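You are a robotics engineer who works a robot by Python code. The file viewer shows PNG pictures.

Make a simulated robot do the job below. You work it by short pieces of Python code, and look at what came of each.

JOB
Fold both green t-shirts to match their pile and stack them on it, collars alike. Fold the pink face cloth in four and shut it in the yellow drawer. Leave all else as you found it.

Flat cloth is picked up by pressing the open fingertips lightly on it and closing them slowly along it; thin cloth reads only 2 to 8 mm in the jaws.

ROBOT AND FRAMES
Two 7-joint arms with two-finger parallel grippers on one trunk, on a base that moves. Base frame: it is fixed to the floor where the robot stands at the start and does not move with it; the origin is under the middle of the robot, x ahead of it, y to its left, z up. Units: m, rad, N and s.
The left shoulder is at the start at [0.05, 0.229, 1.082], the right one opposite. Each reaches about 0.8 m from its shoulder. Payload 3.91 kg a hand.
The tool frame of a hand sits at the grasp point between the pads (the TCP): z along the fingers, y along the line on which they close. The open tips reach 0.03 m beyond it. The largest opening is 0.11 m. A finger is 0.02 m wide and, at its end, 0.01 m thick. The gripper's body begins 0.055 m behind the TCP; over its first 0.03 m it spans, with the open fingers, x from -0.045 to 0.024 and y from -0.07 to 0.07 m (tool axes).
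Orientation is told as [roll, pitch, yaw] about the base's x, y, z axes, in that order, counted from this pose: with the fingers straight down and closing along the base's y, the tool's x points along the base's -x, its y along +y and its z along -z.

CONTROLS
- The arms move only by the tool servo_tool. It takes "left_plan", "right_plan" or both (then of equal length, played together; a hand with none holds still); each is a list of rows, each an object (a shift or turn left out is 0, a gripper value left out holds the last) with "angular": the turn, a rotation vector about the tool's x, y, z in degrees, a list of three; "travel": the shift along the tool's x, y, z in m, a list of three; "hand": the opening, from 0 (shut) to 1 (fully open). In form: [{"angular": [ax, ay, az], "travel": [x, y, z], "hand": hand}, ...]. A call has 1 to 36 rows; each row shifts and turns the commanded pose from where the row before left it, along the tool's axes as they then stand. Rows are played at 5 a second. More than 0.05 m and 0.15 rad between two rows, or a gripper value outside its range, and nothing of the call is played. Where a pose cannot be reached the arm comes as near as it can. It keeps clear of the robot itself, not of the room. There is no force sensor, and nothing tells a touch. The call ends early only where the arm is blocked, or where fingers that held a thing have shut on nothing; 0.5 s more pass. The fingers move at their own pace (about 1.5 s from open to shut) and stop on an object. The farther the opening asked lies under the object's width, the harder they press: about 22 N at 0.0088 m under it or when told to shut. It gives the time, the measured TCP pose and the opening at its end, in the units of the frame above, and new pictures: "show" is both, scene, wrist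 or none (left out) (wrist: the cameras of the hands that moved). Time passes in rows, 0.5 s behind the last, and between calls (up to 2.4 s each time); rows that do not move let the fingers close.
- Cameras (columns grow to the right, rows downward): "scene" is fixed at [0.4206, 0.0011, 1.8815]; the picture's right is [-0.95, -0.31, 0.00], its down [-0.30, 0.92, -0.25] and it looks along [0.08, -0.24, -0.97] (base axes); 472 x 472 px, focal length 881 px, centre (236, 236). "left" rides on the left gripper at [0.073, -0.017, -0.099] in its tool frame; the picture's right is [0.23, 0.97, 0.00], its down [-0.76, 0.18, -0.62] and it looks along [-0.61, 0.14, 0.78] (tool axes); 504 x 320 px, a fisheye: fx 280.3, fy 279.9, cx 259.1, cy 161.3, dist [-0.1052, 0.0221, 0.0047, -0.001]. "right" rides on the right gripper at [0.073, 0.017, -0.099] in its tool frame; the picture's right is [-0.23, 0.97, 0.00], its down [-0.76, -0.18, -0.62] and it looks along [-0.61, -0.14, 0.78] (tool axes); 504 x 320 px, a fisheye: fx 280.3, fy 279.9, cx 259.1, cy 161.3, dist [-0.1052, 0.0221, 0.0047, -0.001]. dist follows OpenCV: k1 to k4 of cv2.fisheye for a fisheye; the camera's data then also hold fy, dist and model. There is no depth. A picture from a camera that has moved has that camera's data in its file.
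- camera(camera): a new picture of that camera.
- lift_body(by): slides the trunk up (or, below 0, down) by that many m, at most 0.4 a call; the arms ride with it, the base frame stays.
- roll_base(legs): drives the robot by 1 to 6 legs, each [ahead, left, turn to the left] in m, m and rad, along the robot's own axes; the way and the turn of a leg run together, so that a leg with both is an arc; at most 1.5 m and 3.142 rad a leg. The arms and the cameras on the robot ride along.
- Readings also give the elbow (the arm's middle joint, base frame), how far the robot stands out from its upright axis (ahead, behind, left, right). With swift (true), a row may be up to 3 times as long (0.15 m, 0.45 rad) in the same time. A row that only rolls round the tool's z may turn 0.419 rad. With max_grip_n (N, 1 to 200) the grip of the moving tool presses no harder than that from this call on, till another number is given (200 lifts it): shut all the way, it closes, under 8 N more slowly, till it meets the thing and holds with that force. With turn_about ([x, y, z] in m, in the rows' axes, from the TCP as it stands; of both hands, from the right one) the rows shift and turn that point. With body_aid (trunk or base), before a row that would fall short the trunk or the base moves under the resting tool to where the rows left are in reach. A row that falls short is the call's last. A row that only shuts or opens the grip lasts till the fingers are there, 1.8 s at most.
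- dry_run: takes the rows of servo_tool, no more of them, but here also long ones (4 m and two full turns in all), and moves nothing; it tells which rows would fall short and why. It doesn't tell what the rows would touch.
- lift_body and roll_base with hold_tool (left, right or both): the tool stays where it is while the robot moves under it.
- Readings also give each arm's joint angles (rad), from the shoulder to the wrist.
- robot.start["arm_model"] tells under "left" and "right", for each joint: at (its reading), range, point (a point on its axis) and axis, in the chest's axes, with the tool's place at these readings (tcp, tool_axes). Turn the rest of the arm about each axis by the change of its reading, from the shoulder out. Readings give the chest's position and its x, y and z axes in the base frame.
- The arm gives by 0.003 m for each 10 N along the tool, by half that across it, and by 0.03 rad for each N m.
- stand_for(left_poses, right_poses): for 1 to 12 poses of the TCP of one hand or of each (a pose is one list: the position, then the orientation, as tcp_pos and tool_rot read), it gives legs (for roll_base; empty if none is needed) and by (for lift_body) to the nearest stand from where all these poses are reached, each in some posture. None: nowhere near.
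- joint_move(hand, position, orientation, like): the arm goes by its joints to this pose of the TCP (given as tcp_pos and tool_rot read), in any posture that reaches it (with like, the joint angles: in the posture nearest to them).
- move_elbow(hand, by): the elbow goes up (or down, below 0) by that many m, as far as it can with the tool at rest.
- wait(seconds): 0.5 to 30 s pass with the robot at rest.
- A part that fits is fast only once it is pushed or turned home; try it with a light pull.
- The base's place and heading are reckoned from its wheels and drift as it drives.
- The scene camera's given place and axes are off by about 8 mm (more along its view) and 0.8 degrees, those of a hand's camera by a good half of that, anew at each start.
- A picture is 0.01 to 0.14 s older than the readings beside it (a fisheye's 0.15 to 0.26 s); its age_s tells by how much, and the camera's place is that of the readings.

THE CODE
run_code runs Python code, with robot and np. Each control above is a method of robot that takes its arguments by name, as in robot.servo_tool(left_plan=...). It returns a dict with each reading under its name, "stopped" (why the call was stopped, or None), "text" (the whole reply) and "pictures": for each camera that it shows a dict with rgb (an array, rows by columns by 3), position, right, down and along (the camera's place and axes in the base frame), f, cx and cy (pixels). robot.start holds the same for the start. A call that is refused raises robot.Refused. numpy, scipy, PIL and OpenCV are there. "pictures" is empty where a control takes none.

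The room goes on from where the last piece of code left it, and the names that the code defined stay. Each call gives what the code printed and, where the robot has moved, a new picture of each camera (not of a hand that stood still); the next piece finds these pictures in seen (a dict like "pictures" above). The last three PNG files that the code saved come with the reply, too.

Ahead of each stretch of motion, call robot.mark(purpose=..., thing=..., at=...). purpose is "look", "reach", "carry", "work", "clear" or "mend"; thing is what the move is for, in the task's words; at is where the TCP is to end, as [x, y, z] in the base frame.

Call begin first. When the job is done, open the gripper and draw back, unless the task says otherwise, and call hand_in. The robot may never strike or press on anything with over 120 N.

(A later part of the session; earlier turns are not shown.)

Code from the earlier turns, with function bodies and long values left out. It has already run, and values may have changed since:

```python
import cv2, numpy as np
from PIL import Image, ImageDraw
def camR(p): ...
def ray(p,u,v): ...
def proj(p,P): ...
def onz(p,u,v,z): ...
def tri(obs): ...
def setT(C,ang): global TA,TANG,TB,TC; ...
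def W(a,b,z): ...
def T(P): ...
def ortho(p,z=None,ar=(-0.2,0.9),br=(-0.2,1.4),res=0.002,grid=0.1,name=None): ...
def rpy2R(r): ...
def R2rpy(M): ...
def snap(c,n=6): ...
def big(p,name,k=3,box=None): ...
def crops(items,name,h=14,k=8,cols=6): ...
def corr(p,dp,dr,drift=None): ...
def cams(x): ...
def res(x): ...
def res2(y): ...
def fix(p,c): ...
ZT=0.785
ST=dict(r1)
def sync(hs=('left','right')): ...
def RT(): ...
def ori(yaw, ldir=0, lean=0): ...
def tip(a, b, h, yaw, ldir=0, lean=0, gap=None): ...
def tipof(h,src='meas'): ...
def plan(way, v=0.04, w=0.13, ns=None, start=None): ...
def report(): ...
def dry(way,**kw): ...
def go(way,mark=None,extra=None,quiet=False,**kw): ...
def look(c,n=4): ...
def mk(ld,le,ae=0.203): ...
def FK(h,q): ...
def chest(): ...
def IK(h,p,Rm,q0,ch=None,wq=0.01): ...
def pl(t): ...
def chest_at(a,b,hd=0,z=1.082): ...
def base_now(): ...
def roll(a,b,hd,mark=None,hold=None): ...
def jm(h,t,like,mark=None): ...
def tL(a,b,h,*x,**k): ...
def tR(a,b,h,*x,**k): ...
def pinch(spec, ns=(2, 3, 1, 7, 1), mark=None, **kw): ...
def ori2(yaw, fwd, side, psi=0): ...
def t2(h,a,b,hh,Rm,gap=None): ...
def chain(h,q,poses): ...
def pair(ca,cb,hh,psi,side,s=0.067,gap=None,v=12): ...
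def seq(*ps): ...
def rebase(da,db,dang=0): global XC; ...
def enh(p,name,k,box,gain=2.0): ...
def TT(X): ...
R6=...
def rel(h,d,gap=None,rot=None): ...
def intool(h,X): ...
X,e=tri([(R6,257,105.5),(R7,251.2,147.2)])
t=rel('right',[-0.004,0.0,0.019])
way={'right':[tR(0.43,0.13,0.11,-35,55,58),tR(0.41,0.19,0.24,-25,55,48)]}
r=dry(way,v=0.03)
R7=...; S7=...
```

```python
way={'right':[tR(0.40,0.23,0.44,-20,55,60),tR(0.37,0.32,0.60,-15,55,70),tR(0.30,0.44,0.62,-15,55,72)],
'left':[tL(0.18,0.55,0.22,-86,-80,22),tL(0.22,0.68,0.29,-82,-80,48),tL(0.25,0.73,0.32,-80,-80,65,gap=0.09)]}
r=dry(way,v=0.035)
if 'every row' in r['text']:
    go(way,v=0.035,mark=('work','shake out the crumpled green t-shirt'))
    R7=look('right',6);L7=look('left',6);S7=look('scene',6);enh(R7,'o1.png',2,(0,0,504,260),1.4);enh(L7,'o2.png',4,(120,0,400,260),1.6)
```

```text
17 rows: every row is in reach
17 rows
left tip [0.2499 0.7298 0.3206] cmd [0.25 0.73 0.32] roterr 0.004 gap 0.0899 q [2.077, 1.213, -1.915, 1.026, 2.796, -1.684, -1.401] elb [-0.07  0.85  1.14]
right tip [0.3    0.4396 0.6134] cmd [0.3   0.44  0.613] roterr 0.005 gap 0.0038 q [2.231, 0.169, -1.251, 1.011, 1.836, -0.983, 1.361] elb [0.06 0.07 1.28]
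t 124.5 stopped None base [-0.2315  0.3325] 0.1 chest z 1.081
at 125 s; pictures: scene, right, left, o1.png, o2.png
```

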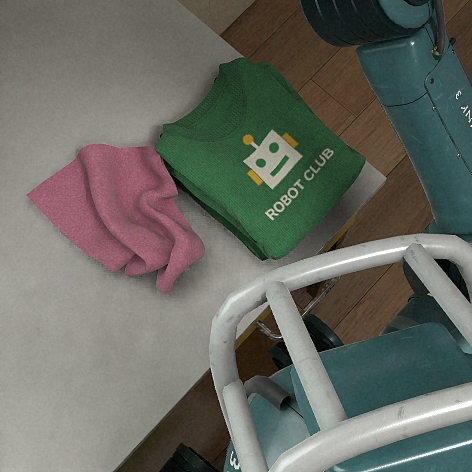

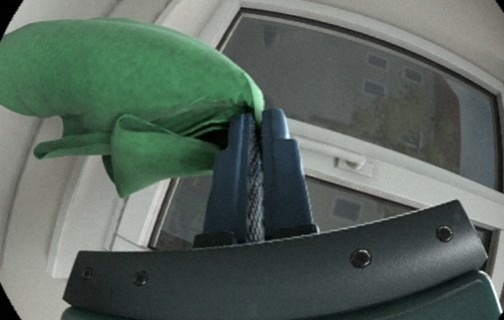

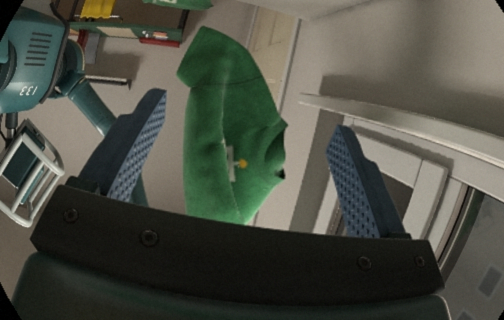

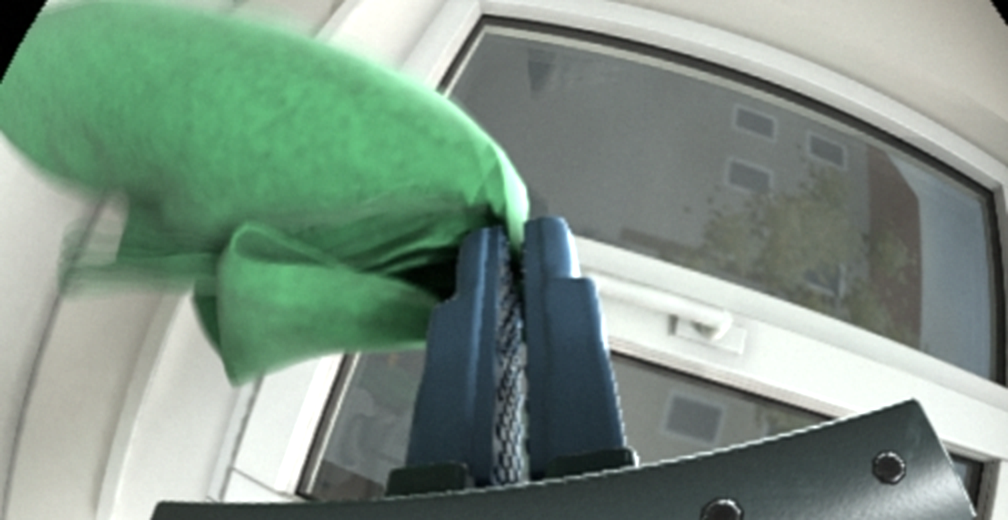

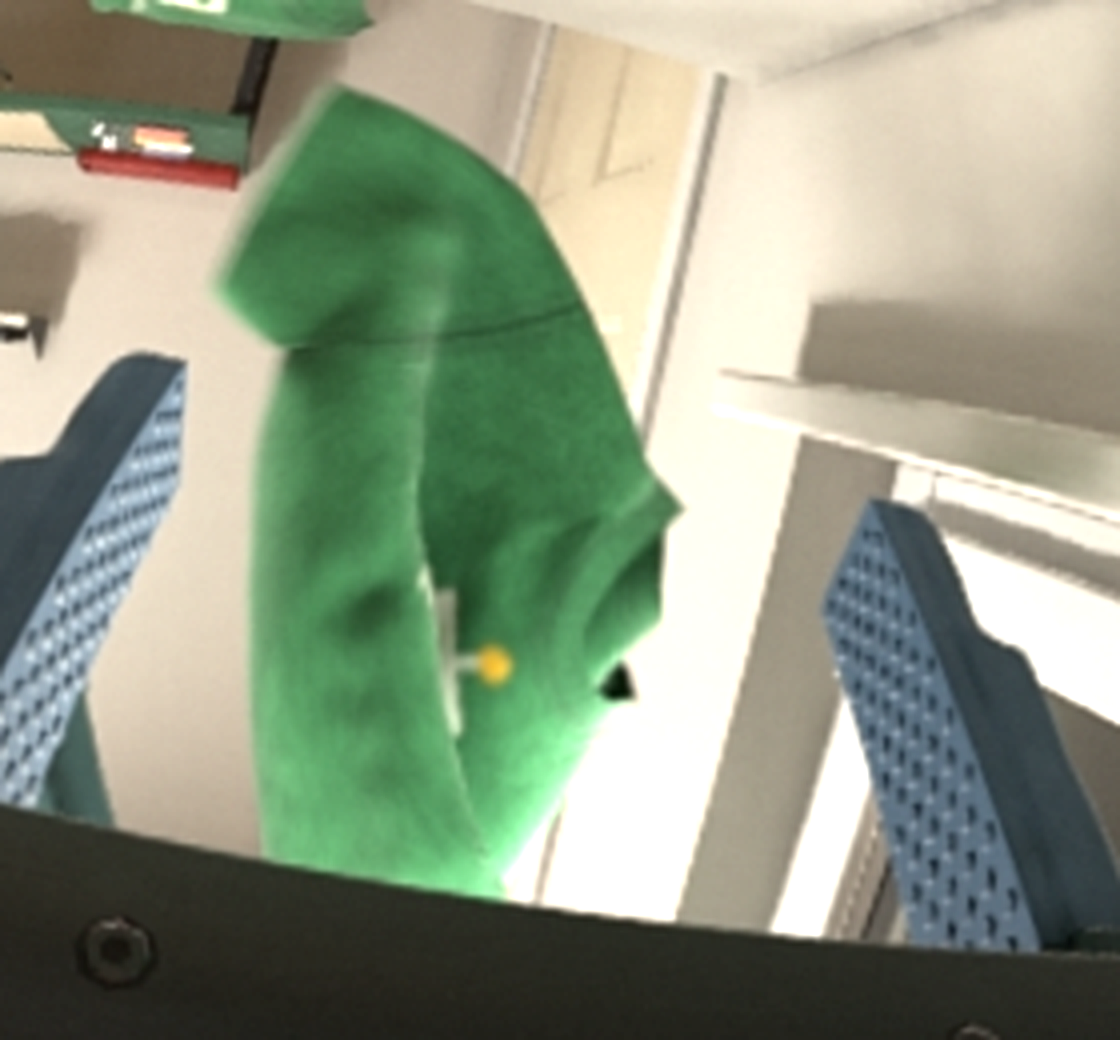

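```python
def upright(p,target,f=700,w=700,h=900,gain=1.4,name=None,up=None):
    o=np.array(p['position']);z=np.asarray(target)-o;z/=np.linalg.norm(z)
    x=np.cross(z,[0,0,1] if up is None else up);x/=np.linalg.norm(x);y=np.cross(z,x)
    U,V=np.meshgrid(np.arange(w)-w/2,np.arange(h)-h/2)
    Pw=o+z+U[...,None]*x/f+V[...,None]*y/f
    uv=proj(p,Pw).astype(np.float32);im=cv2.remap(p['rgb'],uv[...,0],uv[...,1],cv2.INTER_CUBIC)
    im=np.clip(im.astype(float)*gain,0,255).astype(np.uint8)
    if name: Image.fromarray(im).save(name)
    return dict(rgb=im,position=o,right=x,down=y,along=z,f=f,cx=w/2,cy=h/2)
L7=look('left',1);R7=look('right',1)
UL=upright(L7,W(0.31,0.44,ZT+0.32),f=900,name='o1.png',gain=1.5)
UR=upright(R7,W(0.31,0.44,ZT+0.50),f=450,name='o2.png',gain=1.3)
print(TT(L7['position']),TT(R7['position']))
```

```text
[0.211 0.872 0.311] [0.168 0.383 0.644]
at 128 s; pictures: o1.png, o2.png
```

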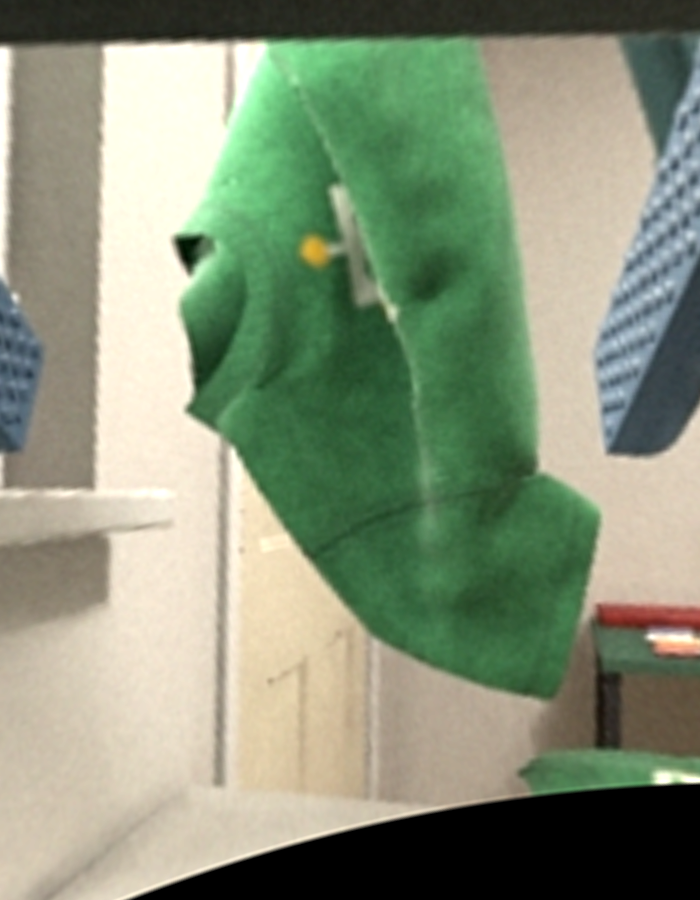

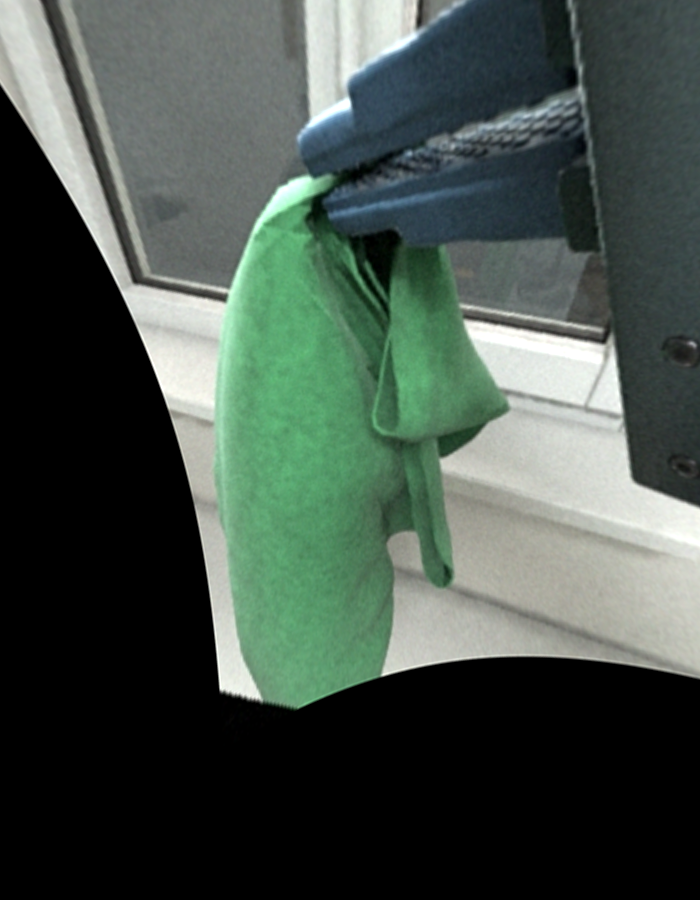

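```python
way={'right':[tR(0.24,0.41,0.585,60,55,48)],'left':[tL(0.17,0.68,0.24,-68,-68,76,gap=0.06)]}
r=dry(way,w=0.09)
if 'every row' in r['text']:
    go(way,w=0.09,mark=('reach','free shoulder of the hanging green t-shirt','left'))
    for i in range(2): L7=look('left',1)
    UL=upright(L7,W(0.24,0.44,ZT+0.28),f=800,name='o1.png',gain=1.5)
    R7=look('right',1);enh(R7,'o2.png',2,(0,0,504,260),1.3)
```

```text
16 rows: every row is in reach
16 rows
left tip [0.1691 0.6793 0.2407] cmd [0.17 0.68 0.24] roterr 0.007 gap 0.0599 q [1.99, 1.745, -1.93, 1.78, 2.782, -1.169, -1.386] elb [-0.21  0.87  1.06]
right tip [0.2399 0.4094 0.579 ] cmd [0.24  0.41  0.578] roterr 0.003 gap 0.0038 q [2.313, 0.099, -1.169, 0.901, 1.876, -1.506, 0.045] elb [0.04 0.09 1.3 ]
t 132.0 stopped None base [-0.2315  0.3325] 0.1 chest z 1.082
at 132 s; pictures: scene, right, left, o1.png, o2.png
```

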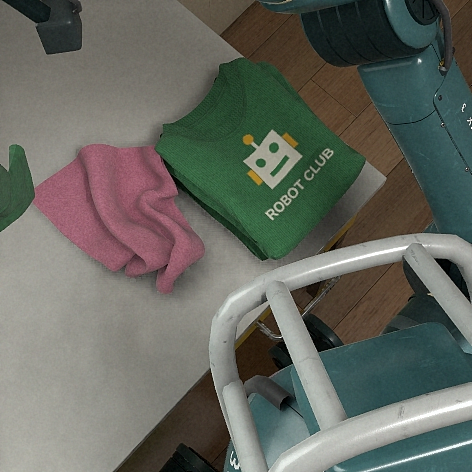

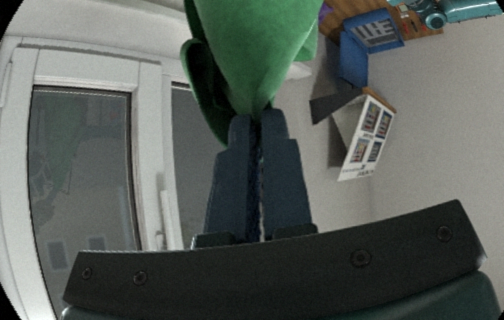

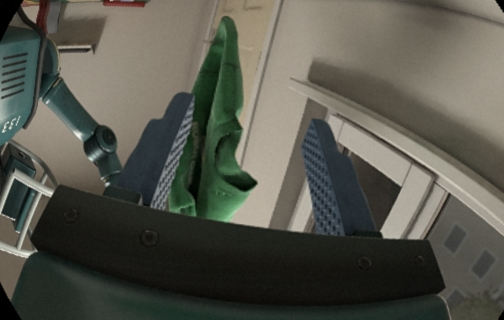

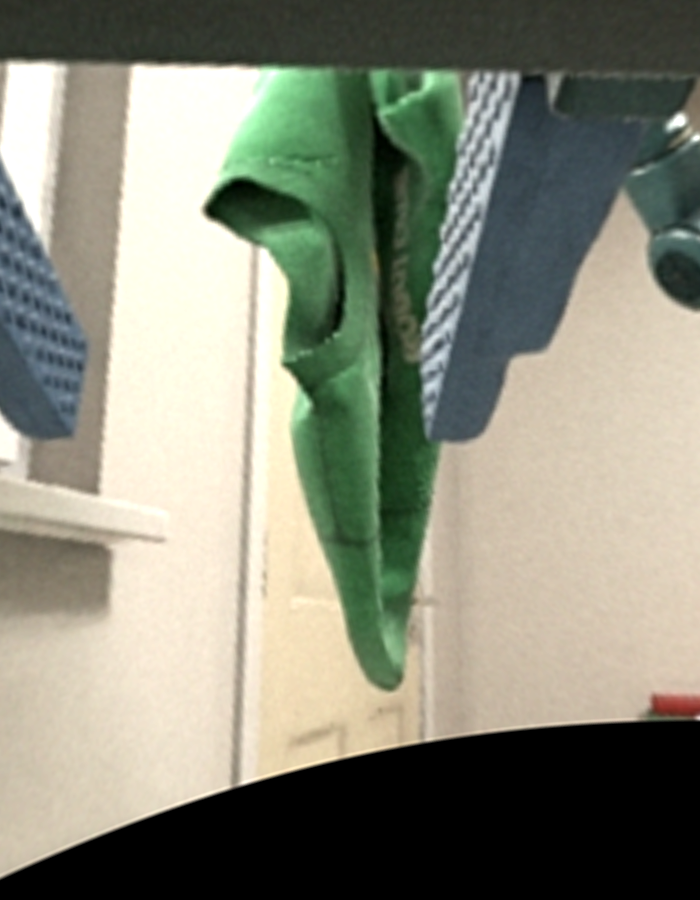

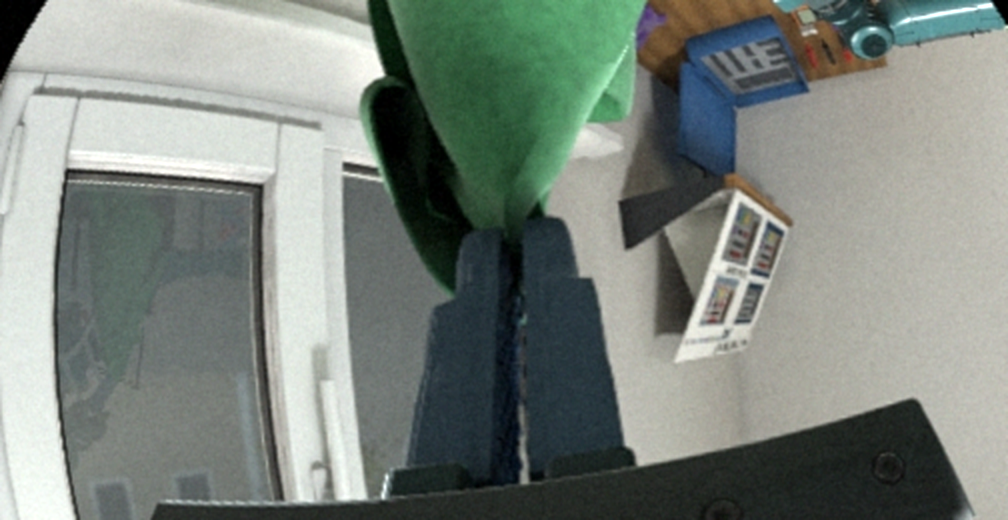

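```python
U1=UL
o,d=ray(U1,338,543);print(TT(o),TT(o+0.33*d))
E=T(o+0.33*d)-[0,0,ZT];u=np.array([np.cos(np.radians(-68)),np.sin(np.radians(-68))])
way={'left':[tL(E[0]-0.085*u[0],E[1]-0.085*u[1],E[2]+0.03,-68,-68,78,gap=0.05)]}
r=dry(way,v=0.03)
if 'every row' in r['text']:
    go(way,v=0.03)
    L8=look('left',2);U2=upright(L8,W(E[0],E[1],ZT+E[2]+0.04),f=650,name='o1.png',gain=1.5)
```

```text
[0.103 0.806 0.203] [0.223 0.499 0.229]
4 rows: every row is in reach
4 rows
left tip [0.1913 0.5783 0.2598] cmd [0.1913 0.5781 0.2591] roterr 0.004 gap 0.0489 q [1.951, 1.613, -1.909, 1.997, 2.815, -0.836, -1.311] elb [-0.17  0.87  1.08]
right tip [0.2403 0.4094 0.5787] cmd [0.24  0.41  0.578] roterr 0.004 gap 0.0038 q [2.313, 0.099, -1.169, 0.902, 1.876, -1.504, 0.047] elb [0.04 0.09 1.3 ]
t 136.3 stopped None base [-0.2315  0.3325] 0.1 chest z 1.082
at 136 s; pictures: scene, left, o1.png
```

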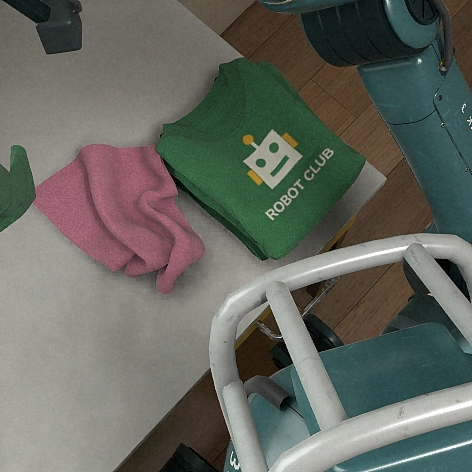

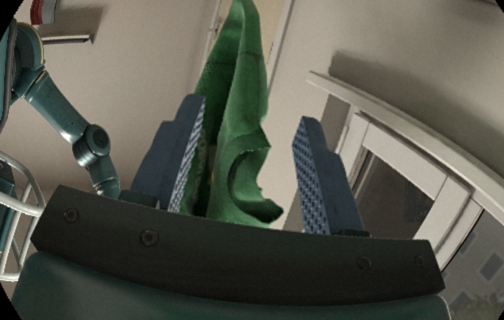

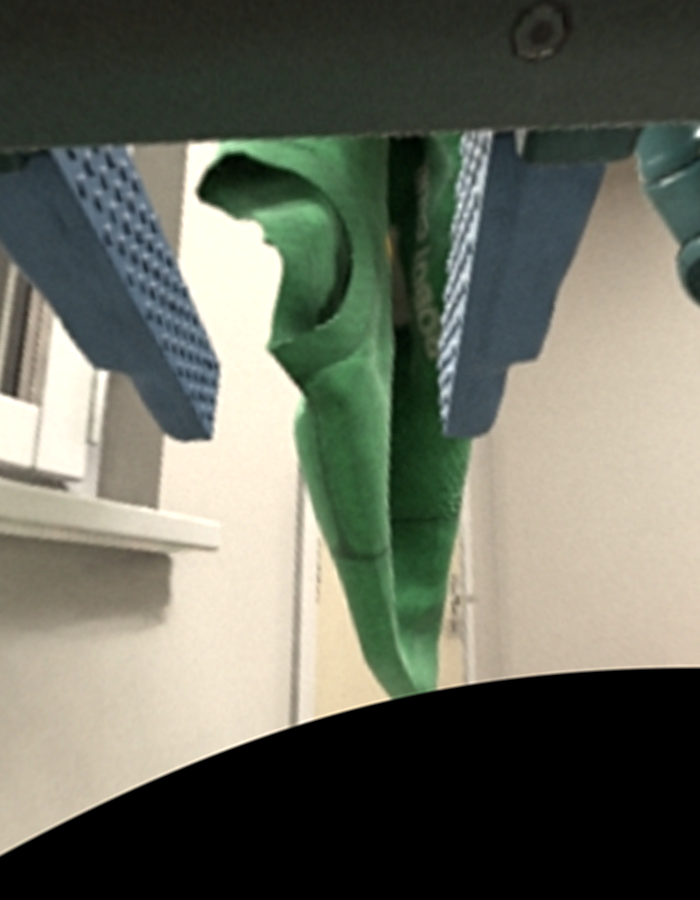

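```python
for n,ob in {'seam':[(U1,340,543),(U2,352,557)],'neckLo':[(U1,283,362),(U2,268,347)],'neckUp':[(U1,204,210),(U2,196,194)],'collarbase':[(U1,312,402),(U2,304,392)]}.items():
    Y,e=tri(ob);print(n,TT(Y),e,intool('left',Y))
for dd in (0.2,0.215,0.23):
    o,d=ray(U2,352,557);print(dd,TT(o+dd*d),intool('left',o+dd*d))
```

```text
seam [0.225 0.494 0.231] [0.0011, 0.0011] [ 0.0095 -0.0005  0.1249]
neckLo [0.226 0.549 0.291] [0.0008, 0.0008] [-0.0392  0.0213  0.0624]
neckUp [0.279 0.523 0.375] [0.0011, 0.0011] [-0.13    0.0599  0.0881]
collarbase [0.215 0.547 0.276] [0.0004, 0.0004] [-0.0236  0.0102  0.0632]
0.2 [0.211 0.523 0.23 ] [ 0.0171 -0.002   0.094 ]
0.215 [0.218 0.509 0.231] [ 0.013  -0.0012  0.1084]
0.23 [0.224 0.496 0.232] [ 0.009  -0.0004  0.1228]
at 136 s; pictures: none, as the robot has not moved
```

```python
way={'left':[tL(0.212,0.535,0.244,-70,-70,82),tL(0.229,0.479,0.241,-72,-72,84)]}
r=dry(way,v=0.02)
if 'every row' in r['text']:
    go(way,v=0.02)
    L8=look('left',2);U3=upright(L8,W(0.229,0.479,ZT+0.25),f=600,name='o1.png',gain=1.6)
```

```text
6 rows: left hand would fall short: row 1, 2, 3, 4, 5 (row 1: joint 5 at its end (1 is at the shoulder); short by 0.003 m and 0.0 rad; another posture of the arm reaches the last pose; with body_aid the robot looks for a place from which the rows are in reach)
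at 136 s; pictures: scene
```

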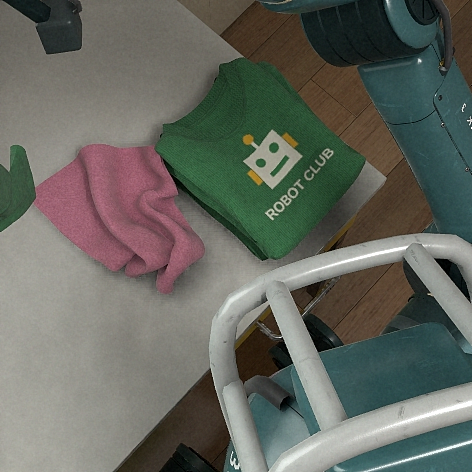

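```python
for le in (78,76,73,70):
    way={'left':[tL(0.210,0.535,0.248,-70,-70,(le+78)/2),tL(0.229,0.479,0.238,-72,-72,le)]}
    r=dry(way,v=0.02)
    if 'every row' in r['text']:
        go(way,v=0.02)
        L8=look('left',2);U3=upright(L8,W(0.229,0.479,ZT+0.25),f=600,name='o1.png',gain=1.6);break
```

```text
6 rows: every row is in reach
6 rows
left tip [0.2294 0.4797 0.2383] cmd [0.229 0.479 0.238] roterr 0.003 gap 0.0489 q [1.623, 1.311, -1.672, 1.988, 2.833, -0.597, -1.347] elb [-0.08  0.86  1.08]
right tip [0.2401 0.4096 0.5788] cmd [0.24  0.41  0.578] roterr 0.005 gap 0.0038 q [2.313, 0.099, -1.169, 0.902, 1.876, -1.504, 0.047] elb [0.04 0.09 1.3 ]
t 138.1 stopped None base [-0.2315  0.3325] 0.1 chest z 1.082
at 138 s; pictures: scene, left, o1.png
```

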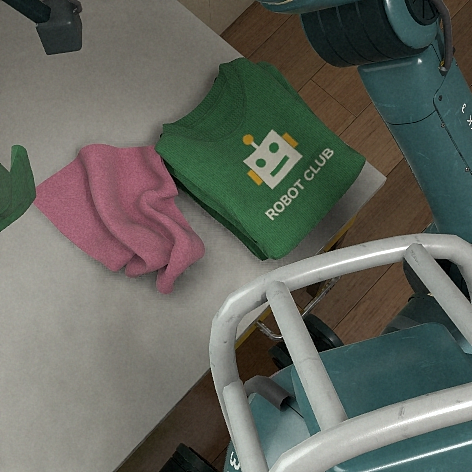

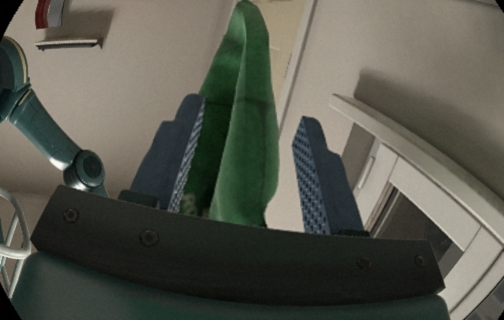

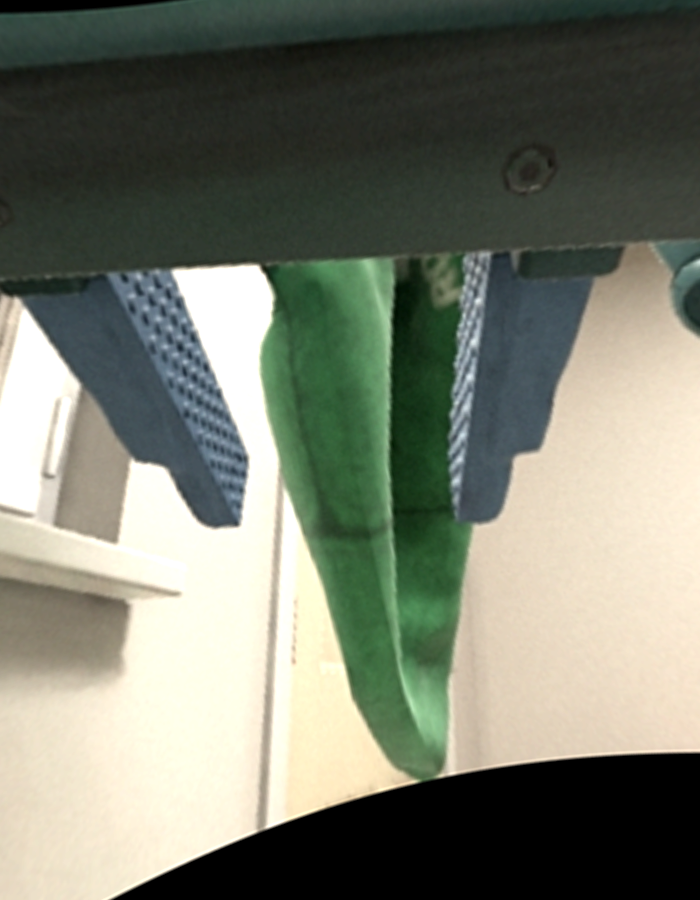

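```python
Y,e=tri([(U1,340,543),(U2,352,557),(U3,333,534)]);print(TT(Y),e,intool('left',Y))
Y,e=tri([(U2,352,557),(U3,333,534)]);print(TT(Y),e,intool('left',Y))
Y,e=tri([(U2,304,392),(U3,277,283)]);print(TT(Y),e,intool('left',Y))
Y,e=tri([(U1,387,690),(U3,428,780)]);print(TT(Y),e,intool('left',Y))
```

```text
[0.237 0.468 0.232] [0.0022, 0.0013, 0.0019] [0.003  0.0033 0.0446]
[0.243 0.457 0.234] [0.0006, 0.0006] [-0.0014  0.0058  0.0558]
[0.245 0.493 0.296] [0.0006, 0.0006] [-0.0546  0.019   0.0105]
[0.261 0.315 0.153] [0.001, 0.001] [ 0.0482 -0.0201  0.2102]
at 138 s; pictures: none, as the robot has not moved
```

```python
t=rel('left',[-0.012,0.003,0.040])
r=dry({'left':[t]},ns=[3])
go({'left':[t]},ns=[3],quiet=True)
L8=look('left',1);U4=upright(L8,W(0.24,0.44,ZT+0.25),f=600,name='o1.png',gain=1.6);report()
```

```text
3 rows: every row is in reach
left tip [0.2452 0.4409 0.242 ] cmd [0.2447 0.4403 0.2414] roterr 0.002 gap 0.0489 q [1.492, 1.19, -1.506, 1.97, 2.67, -0.52, -1.178] elb [-0.05  0.84  1.07]
right tip [0.2402 0.4096 0.5787] cmd [0.24  0.41  0.578] roterr 0.003 gap 0.0038 q [2.321, 0.103, -1.19, 0.901, 1.895, -1.496, 0.044] elb [0.04 0.09 1.3 ]
t 139.3 stopped None base [-0.2315  0.3325] 0.1 chest z 1.0819
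at 139 s; pictures: scene, left, o1.png
```

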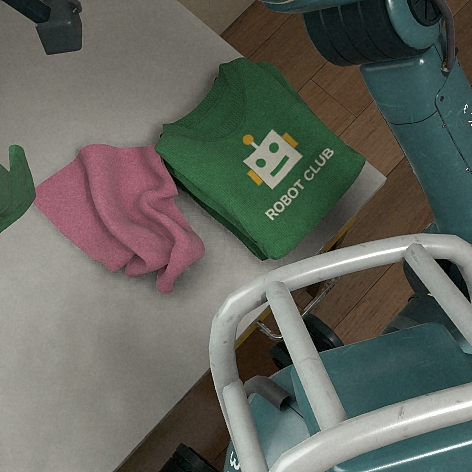

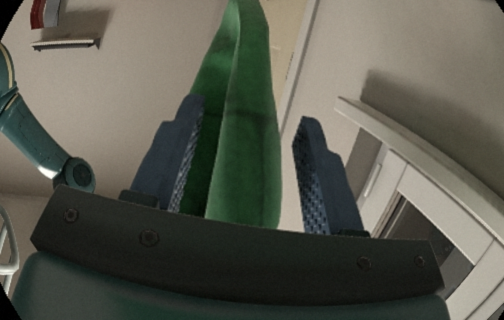

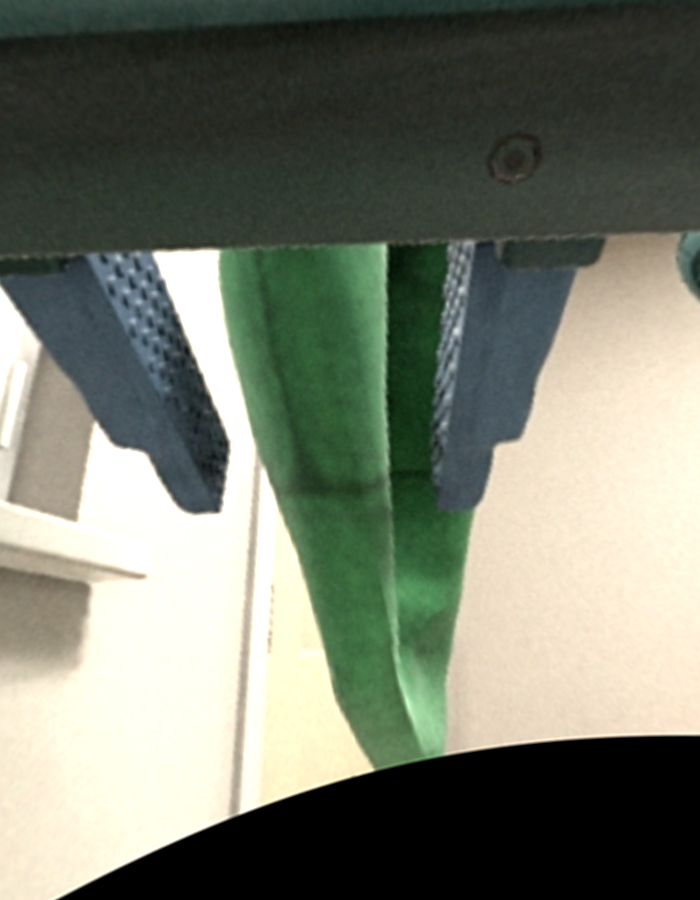

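```python
Y,e=tri([(U3,333,534),(U4,308,490)]);print(TT(Y),e,intool('left',Y))
go({'left':[(None,None,0),(None,None,0)]},ns=[4,1])
L8=look('left',2);U5=upright(L8,W(0.24,0.44,ZT+0.25),f=600,name='o1.png',gain=1.6)
```

```text
[0.236 0.472 0.231] [0.0003, 0.0003] [0.0179 0.0011 0.0004]
5 rows
left tip [0.2452 0.4411 0.2418] cmd [0.2447 0.4403 0.2414] roterr 0.003 gap 0.0027 q [1.494, 1.19, -1.508, 1.97, 2.672, -0.52, -1.182] elb [-0.05  0.84  1.07]
right tip [0.2403 0.4094 0.5787] cmd [0.24  0.41  0.578] roterr 0.003 gap 0.0038 q [2.321, 0.103, -1.19, 0.901, 1.895, -1.496, 0.044] elb [0.04 0.09 1.3 ]
t 143.1 stopped None base [-0.2315  0.3325] 0.1 chest z 1.0818
at 143 s; pictures: scene, left, o1.png
```

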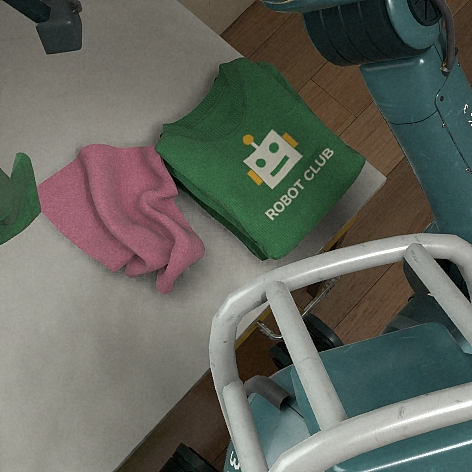

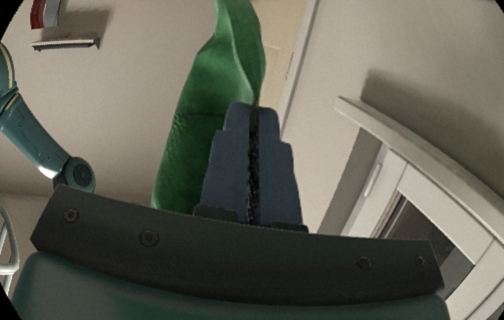

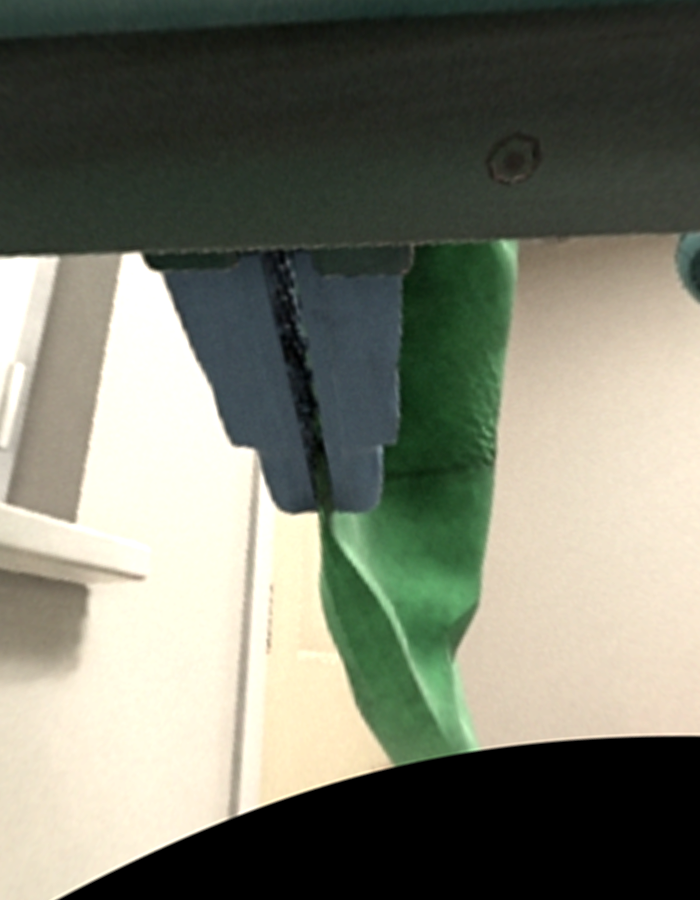

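```python
way={'left':[tL(0.235,0.55,0.37,-80,-65,58),tL(0.22,0.60,0.51,-88,-55,42),tL(0.22,0.60,0.53,-90,-50,38),tL(0.22,0.60,0.535,-90,-50,38),tL(0.22,0.60,0.535,-90,-50,38)],
'right':[tR(0.23,0.37,0.53,62,55,42),tR(0.21,0.34,0.46,65,58,35),tR(0.20,0.32,0.46,65,60,32,gap=0.06),tR(0.15,0.26,0.42,65,62,48),tR(0.13,0.29,0.33,65,65,70)]}
ns=[0,0,4,0,0]
r=dry(way,ns=ns)
if 'every row' in r['text']:
    go(way,ns=ns,mark=('work','shake out the green t-shirt by its shoulder','left'))
    for i in range(2): R8=look('right',1)
    L8=look('left',1);U1=upright(R8,W(0.22,0.56,ZT+0.33),f=750,name='o1.png',gain=1.5);enh(L8,'o2.png',2,(0,0,504,260),1.3)
```

```text
19 rows: every row is in reach
19 rows
left tip [0.2203 0.5997 0.5351] cmd [0.22  0.6   0.535] roterr 0.004 gap 0.0027 q [2.393, 0.81, -1.393, 1.121, 2.091, -1.859, -0.922] elb [-0.03  0.77  1.25]
right tip [0.1291 0.2899 0.3237] cmd [0.13  0.29  0.323] roterr 0.004 gap 0.0597 q [1.611, 1.157, -1.145, 2.447, 1.613, -0.661, 0.342] elb [-0.04 -0.17  1.1 ]
t 148.6 stopped None base [-0.2316  0.3324] 0.1 chest z 1.0812
at 149 s; pictures: scene, right, left, o1.png, o2.png
```

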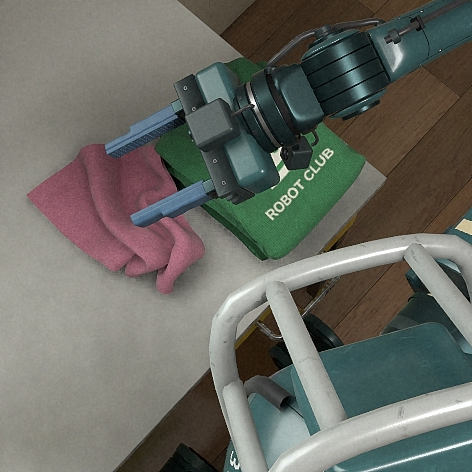

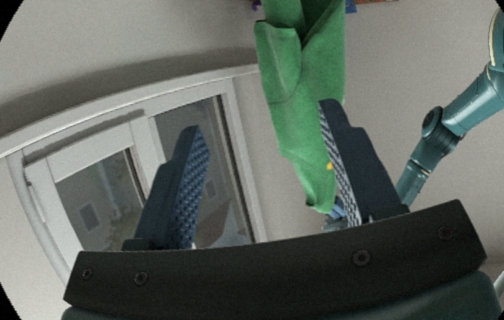

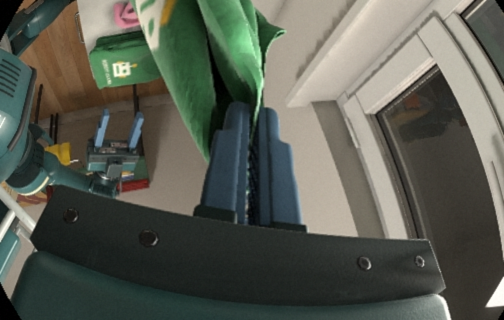

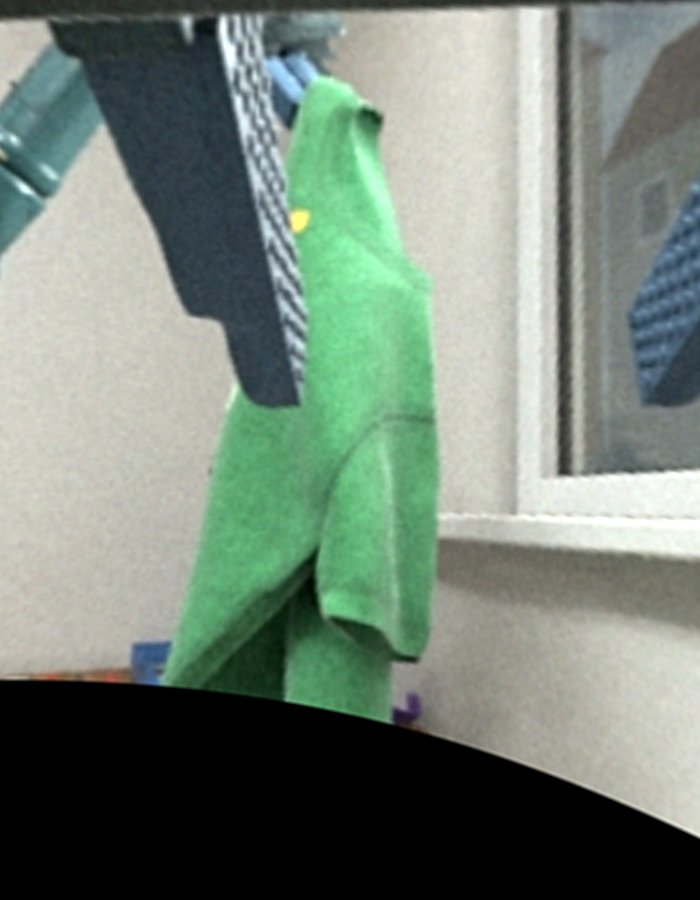

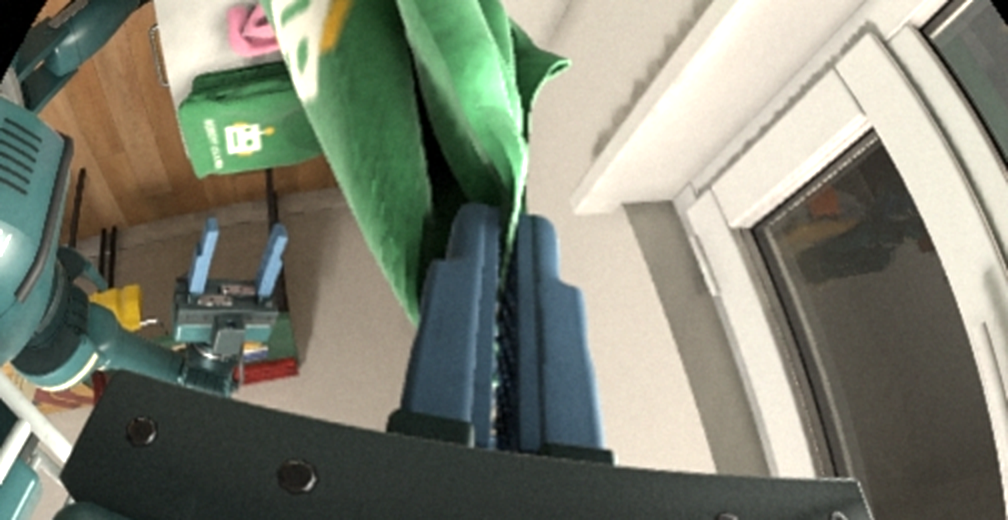

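```python
way={'left':[tL(0.18,0.58,0.535,-175,-70,32)],'right':[tR(0.15,0.33,0.31,78,78,76,gap=0.055)]}
r=dry(way,w=0.09)
if 'every row' in r['text']:
    go(way,w=0.09,mark=('reach','second shoulder of the green t-shirt','right'))
    for i in range(2): R8=look('right',1)
    L8=look('left',1);U1=upright(R8,W(0.18,0.54,ZT+0.33),f=750,name='o1.png',gain=1.5);enh(L8,'o2.png',2,(0,0,504,260),1.3)
```

```text
16 rows: every row is in reach
16 rows
left tip [0.1803 0.5799 0.5358] cmd [0.18  0.58  0.535] roterr 0.007 gap 0.0027 q [2.426, 0.74, -1.433, 1.04, 2.265, -2.021, -2.299] elb [-0.02  0.76  1.27]
right tip [0.1492 0.3298 0.3033] cmd [0.15  0.33  0.303] roterr 0.002 gap 0.0567 q [1.391, 1.002, -1.136, 2.272, 1.868, -0.529, -0.185] elb [-0.   -0.15  1.06]
t 154.8 stopped None base [-0.2315  0.3325] 0.1 chest z 1.0812
at 155 s; pictures: scene, right, left, o1.png, o2.png
```

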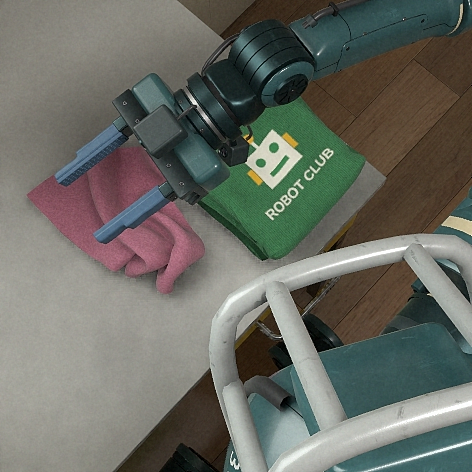

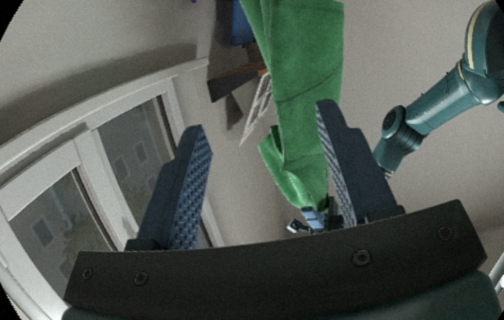

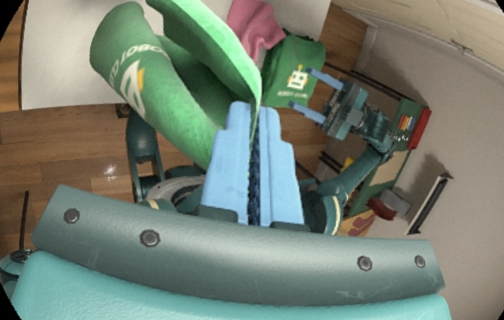

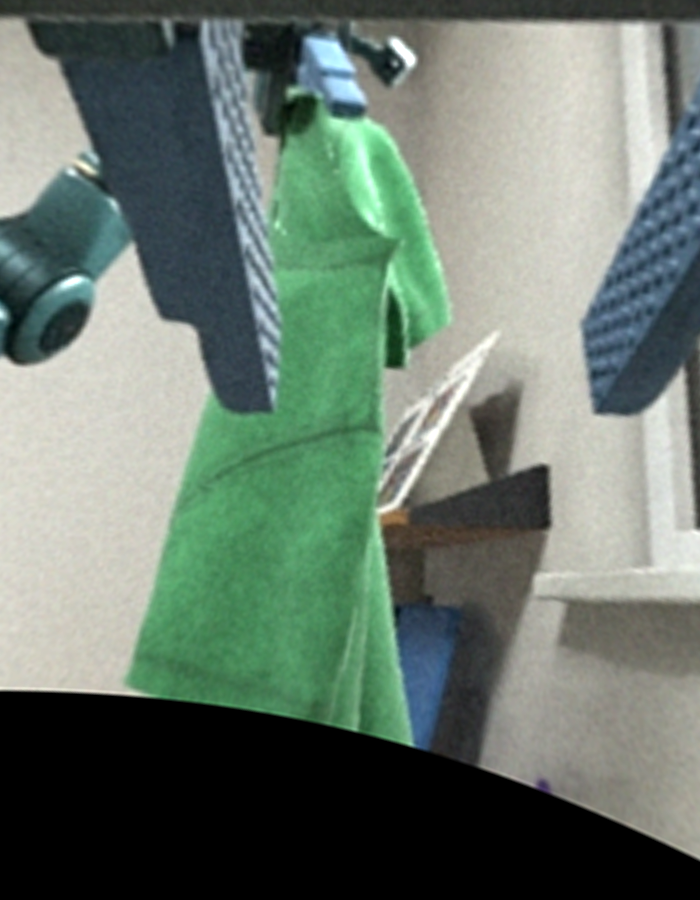

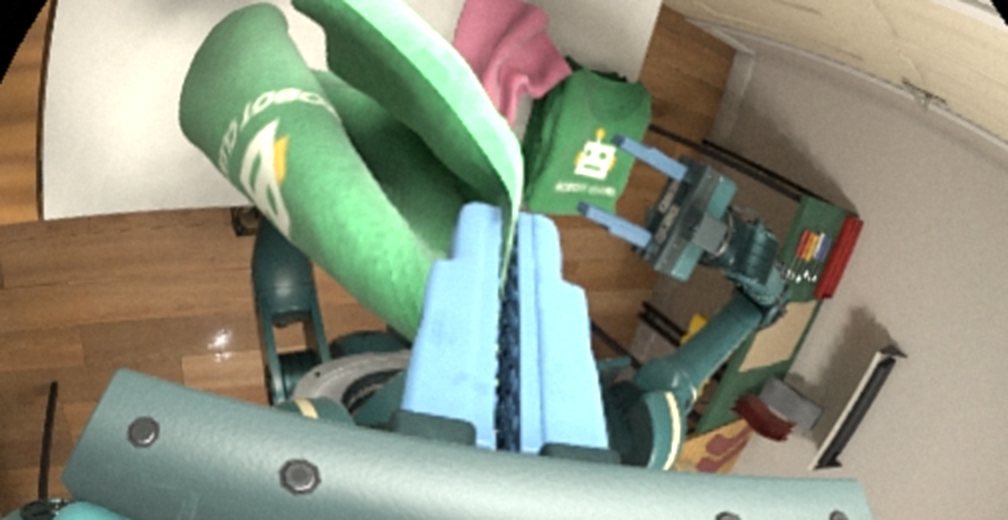

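```python
way={'left':[tL(0.17,0.56,0.535,-208,-55,32)],'right':[tR(0.235,0.425,0.31,118,118,76,gap=0.055)]}
r=dry(way,w=0.09)
if 'every row' in r['text']:
    go(way,w=0.09)
    for i in range(2): R8=look('right',1)
    L8=look('left',1);U1=upright(R8,W(0.17,0.54,ZT+0.33),f=700,name='o1.png',gain=1.5);enh(L8,'o2.png',2,(0,0,504,260),1.3)
```

```text
8 rows: every row is in reach
8 rows
left tip [0.1704 0.5602 0.5356] cmd [0.17  0.56  0.535] roterr 0.007 gap 0.0027 q [2.41, 0.773, -1.332, 1.229, 2.164, -1.955, -2.78] elb [-0.03  0.76  1.26]
right tip [0.2336 0.4246 0.3039] cmd [0.235 0.425 0.303] roterr 0.006 gap 0.0567 q [1.391, 0.22, -1.004, 1.126, 2.395, -1.412, -1.126] elb [0.12 0.05 1.04]
t 158.3 stopped None base [-0.2315  0.3325] 0.1 chest z 1.0824
at 158 s; pictures: scene, right, left, o1.png, o2.png
```

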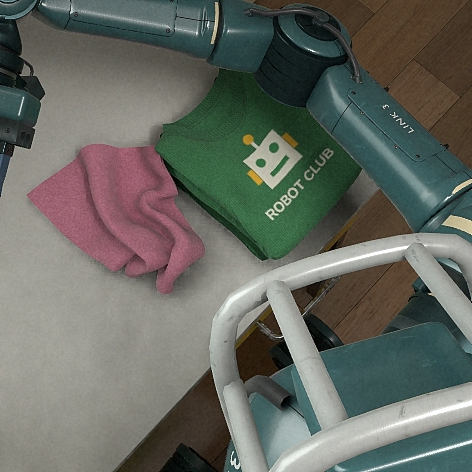

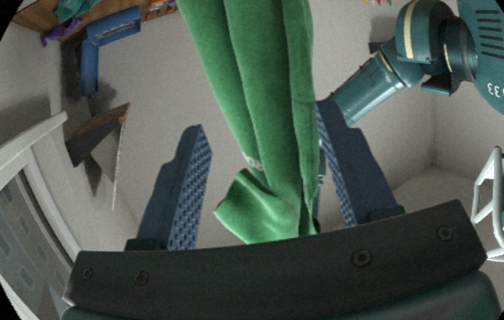

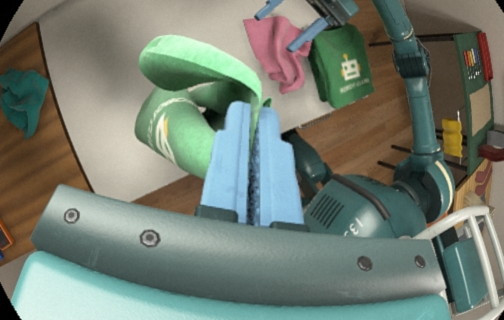

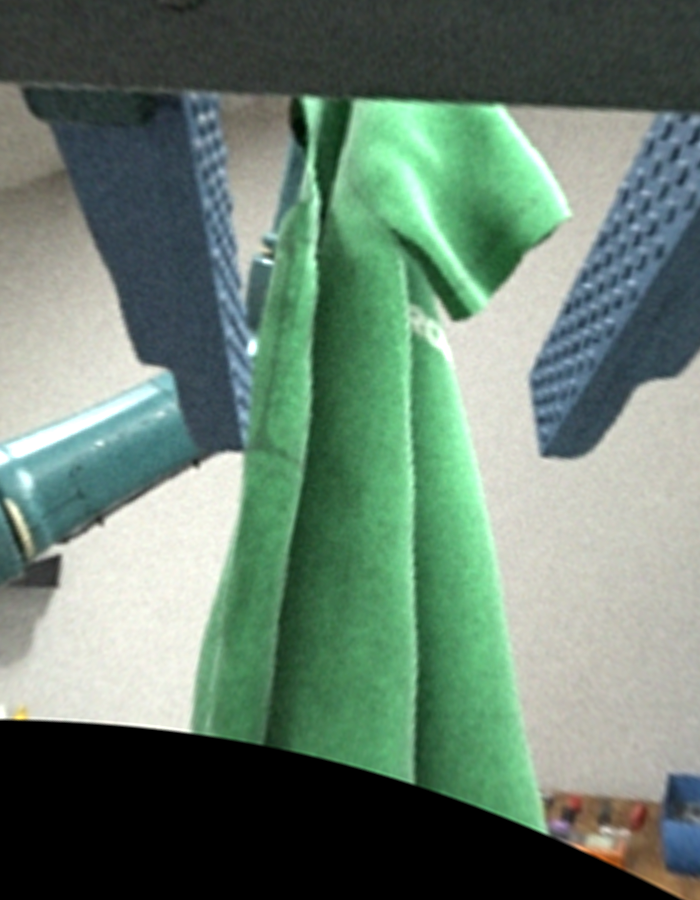

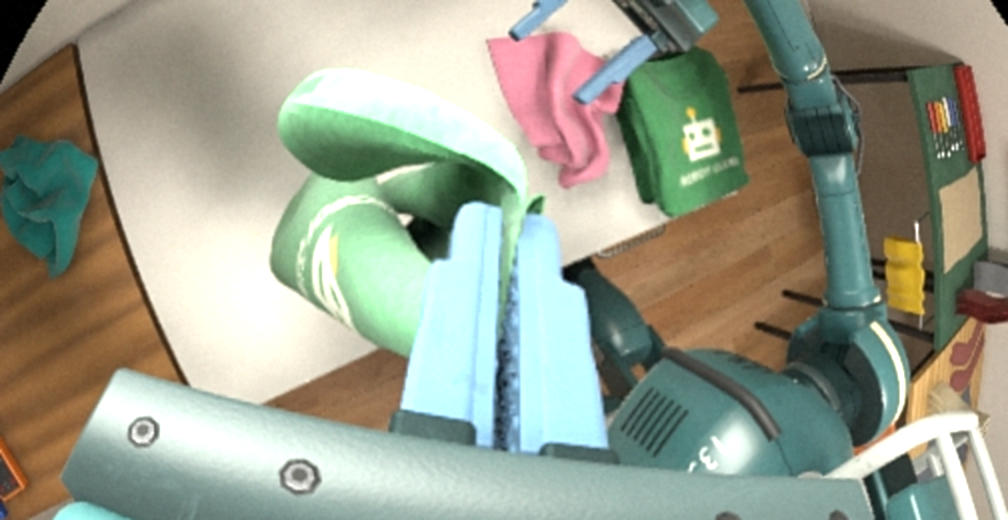

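```python
o,d=ray(U1,268,450);Y=o+0.245*d;print(TT(Y),intool('right',Y))
E=TT(Y);u=np.array([np.cos(np.radians(118)),np.sin(np.radians(118))])
way={'right':[tR(E[0]-0.045*u[0],E[1]-0.045*u[1],E[2]+0.025+0.007,118,118,77,gap=0.045)]}
r=dry(way,v=0.025)
if 'every row' in r['text']:
    go(way,v=0.025)
    R8=look('right',2);U2=upright(R8,W(E[0],E[1],ZT+E[2]+0.02),f=650,name='o1.png',gain=1.4)
```

```text
[0.16  0.494 0.321] [-0.0396  0.032   0.1192]
3 rows: every row is in reach
3 rows
left tip [0.1705 0.56   0.5351] cmd [0.17  0.56  0.535] roterr 0.007 gap 0.0027 q [2.431, 0.771, -1.363, 1.227, 2.175, -1.946, -2.789] elb [-0.03  0.76  1.26]
right tip [0.1799 0.4541 0.3463] cmd [0.1811 0.4543 0.346 ] roterr 0.002 gap 0.0446 q [1.431, 0.241, -1.014, 1.36, 2.405, -1.232, -0.955] elb [0.12 0.05 1.05]
t 160.8 stopped None base [-0.2315  0.3325] 0.1 chest z 1.0809
at 161 s; pictures: scene, right, o1.png
```

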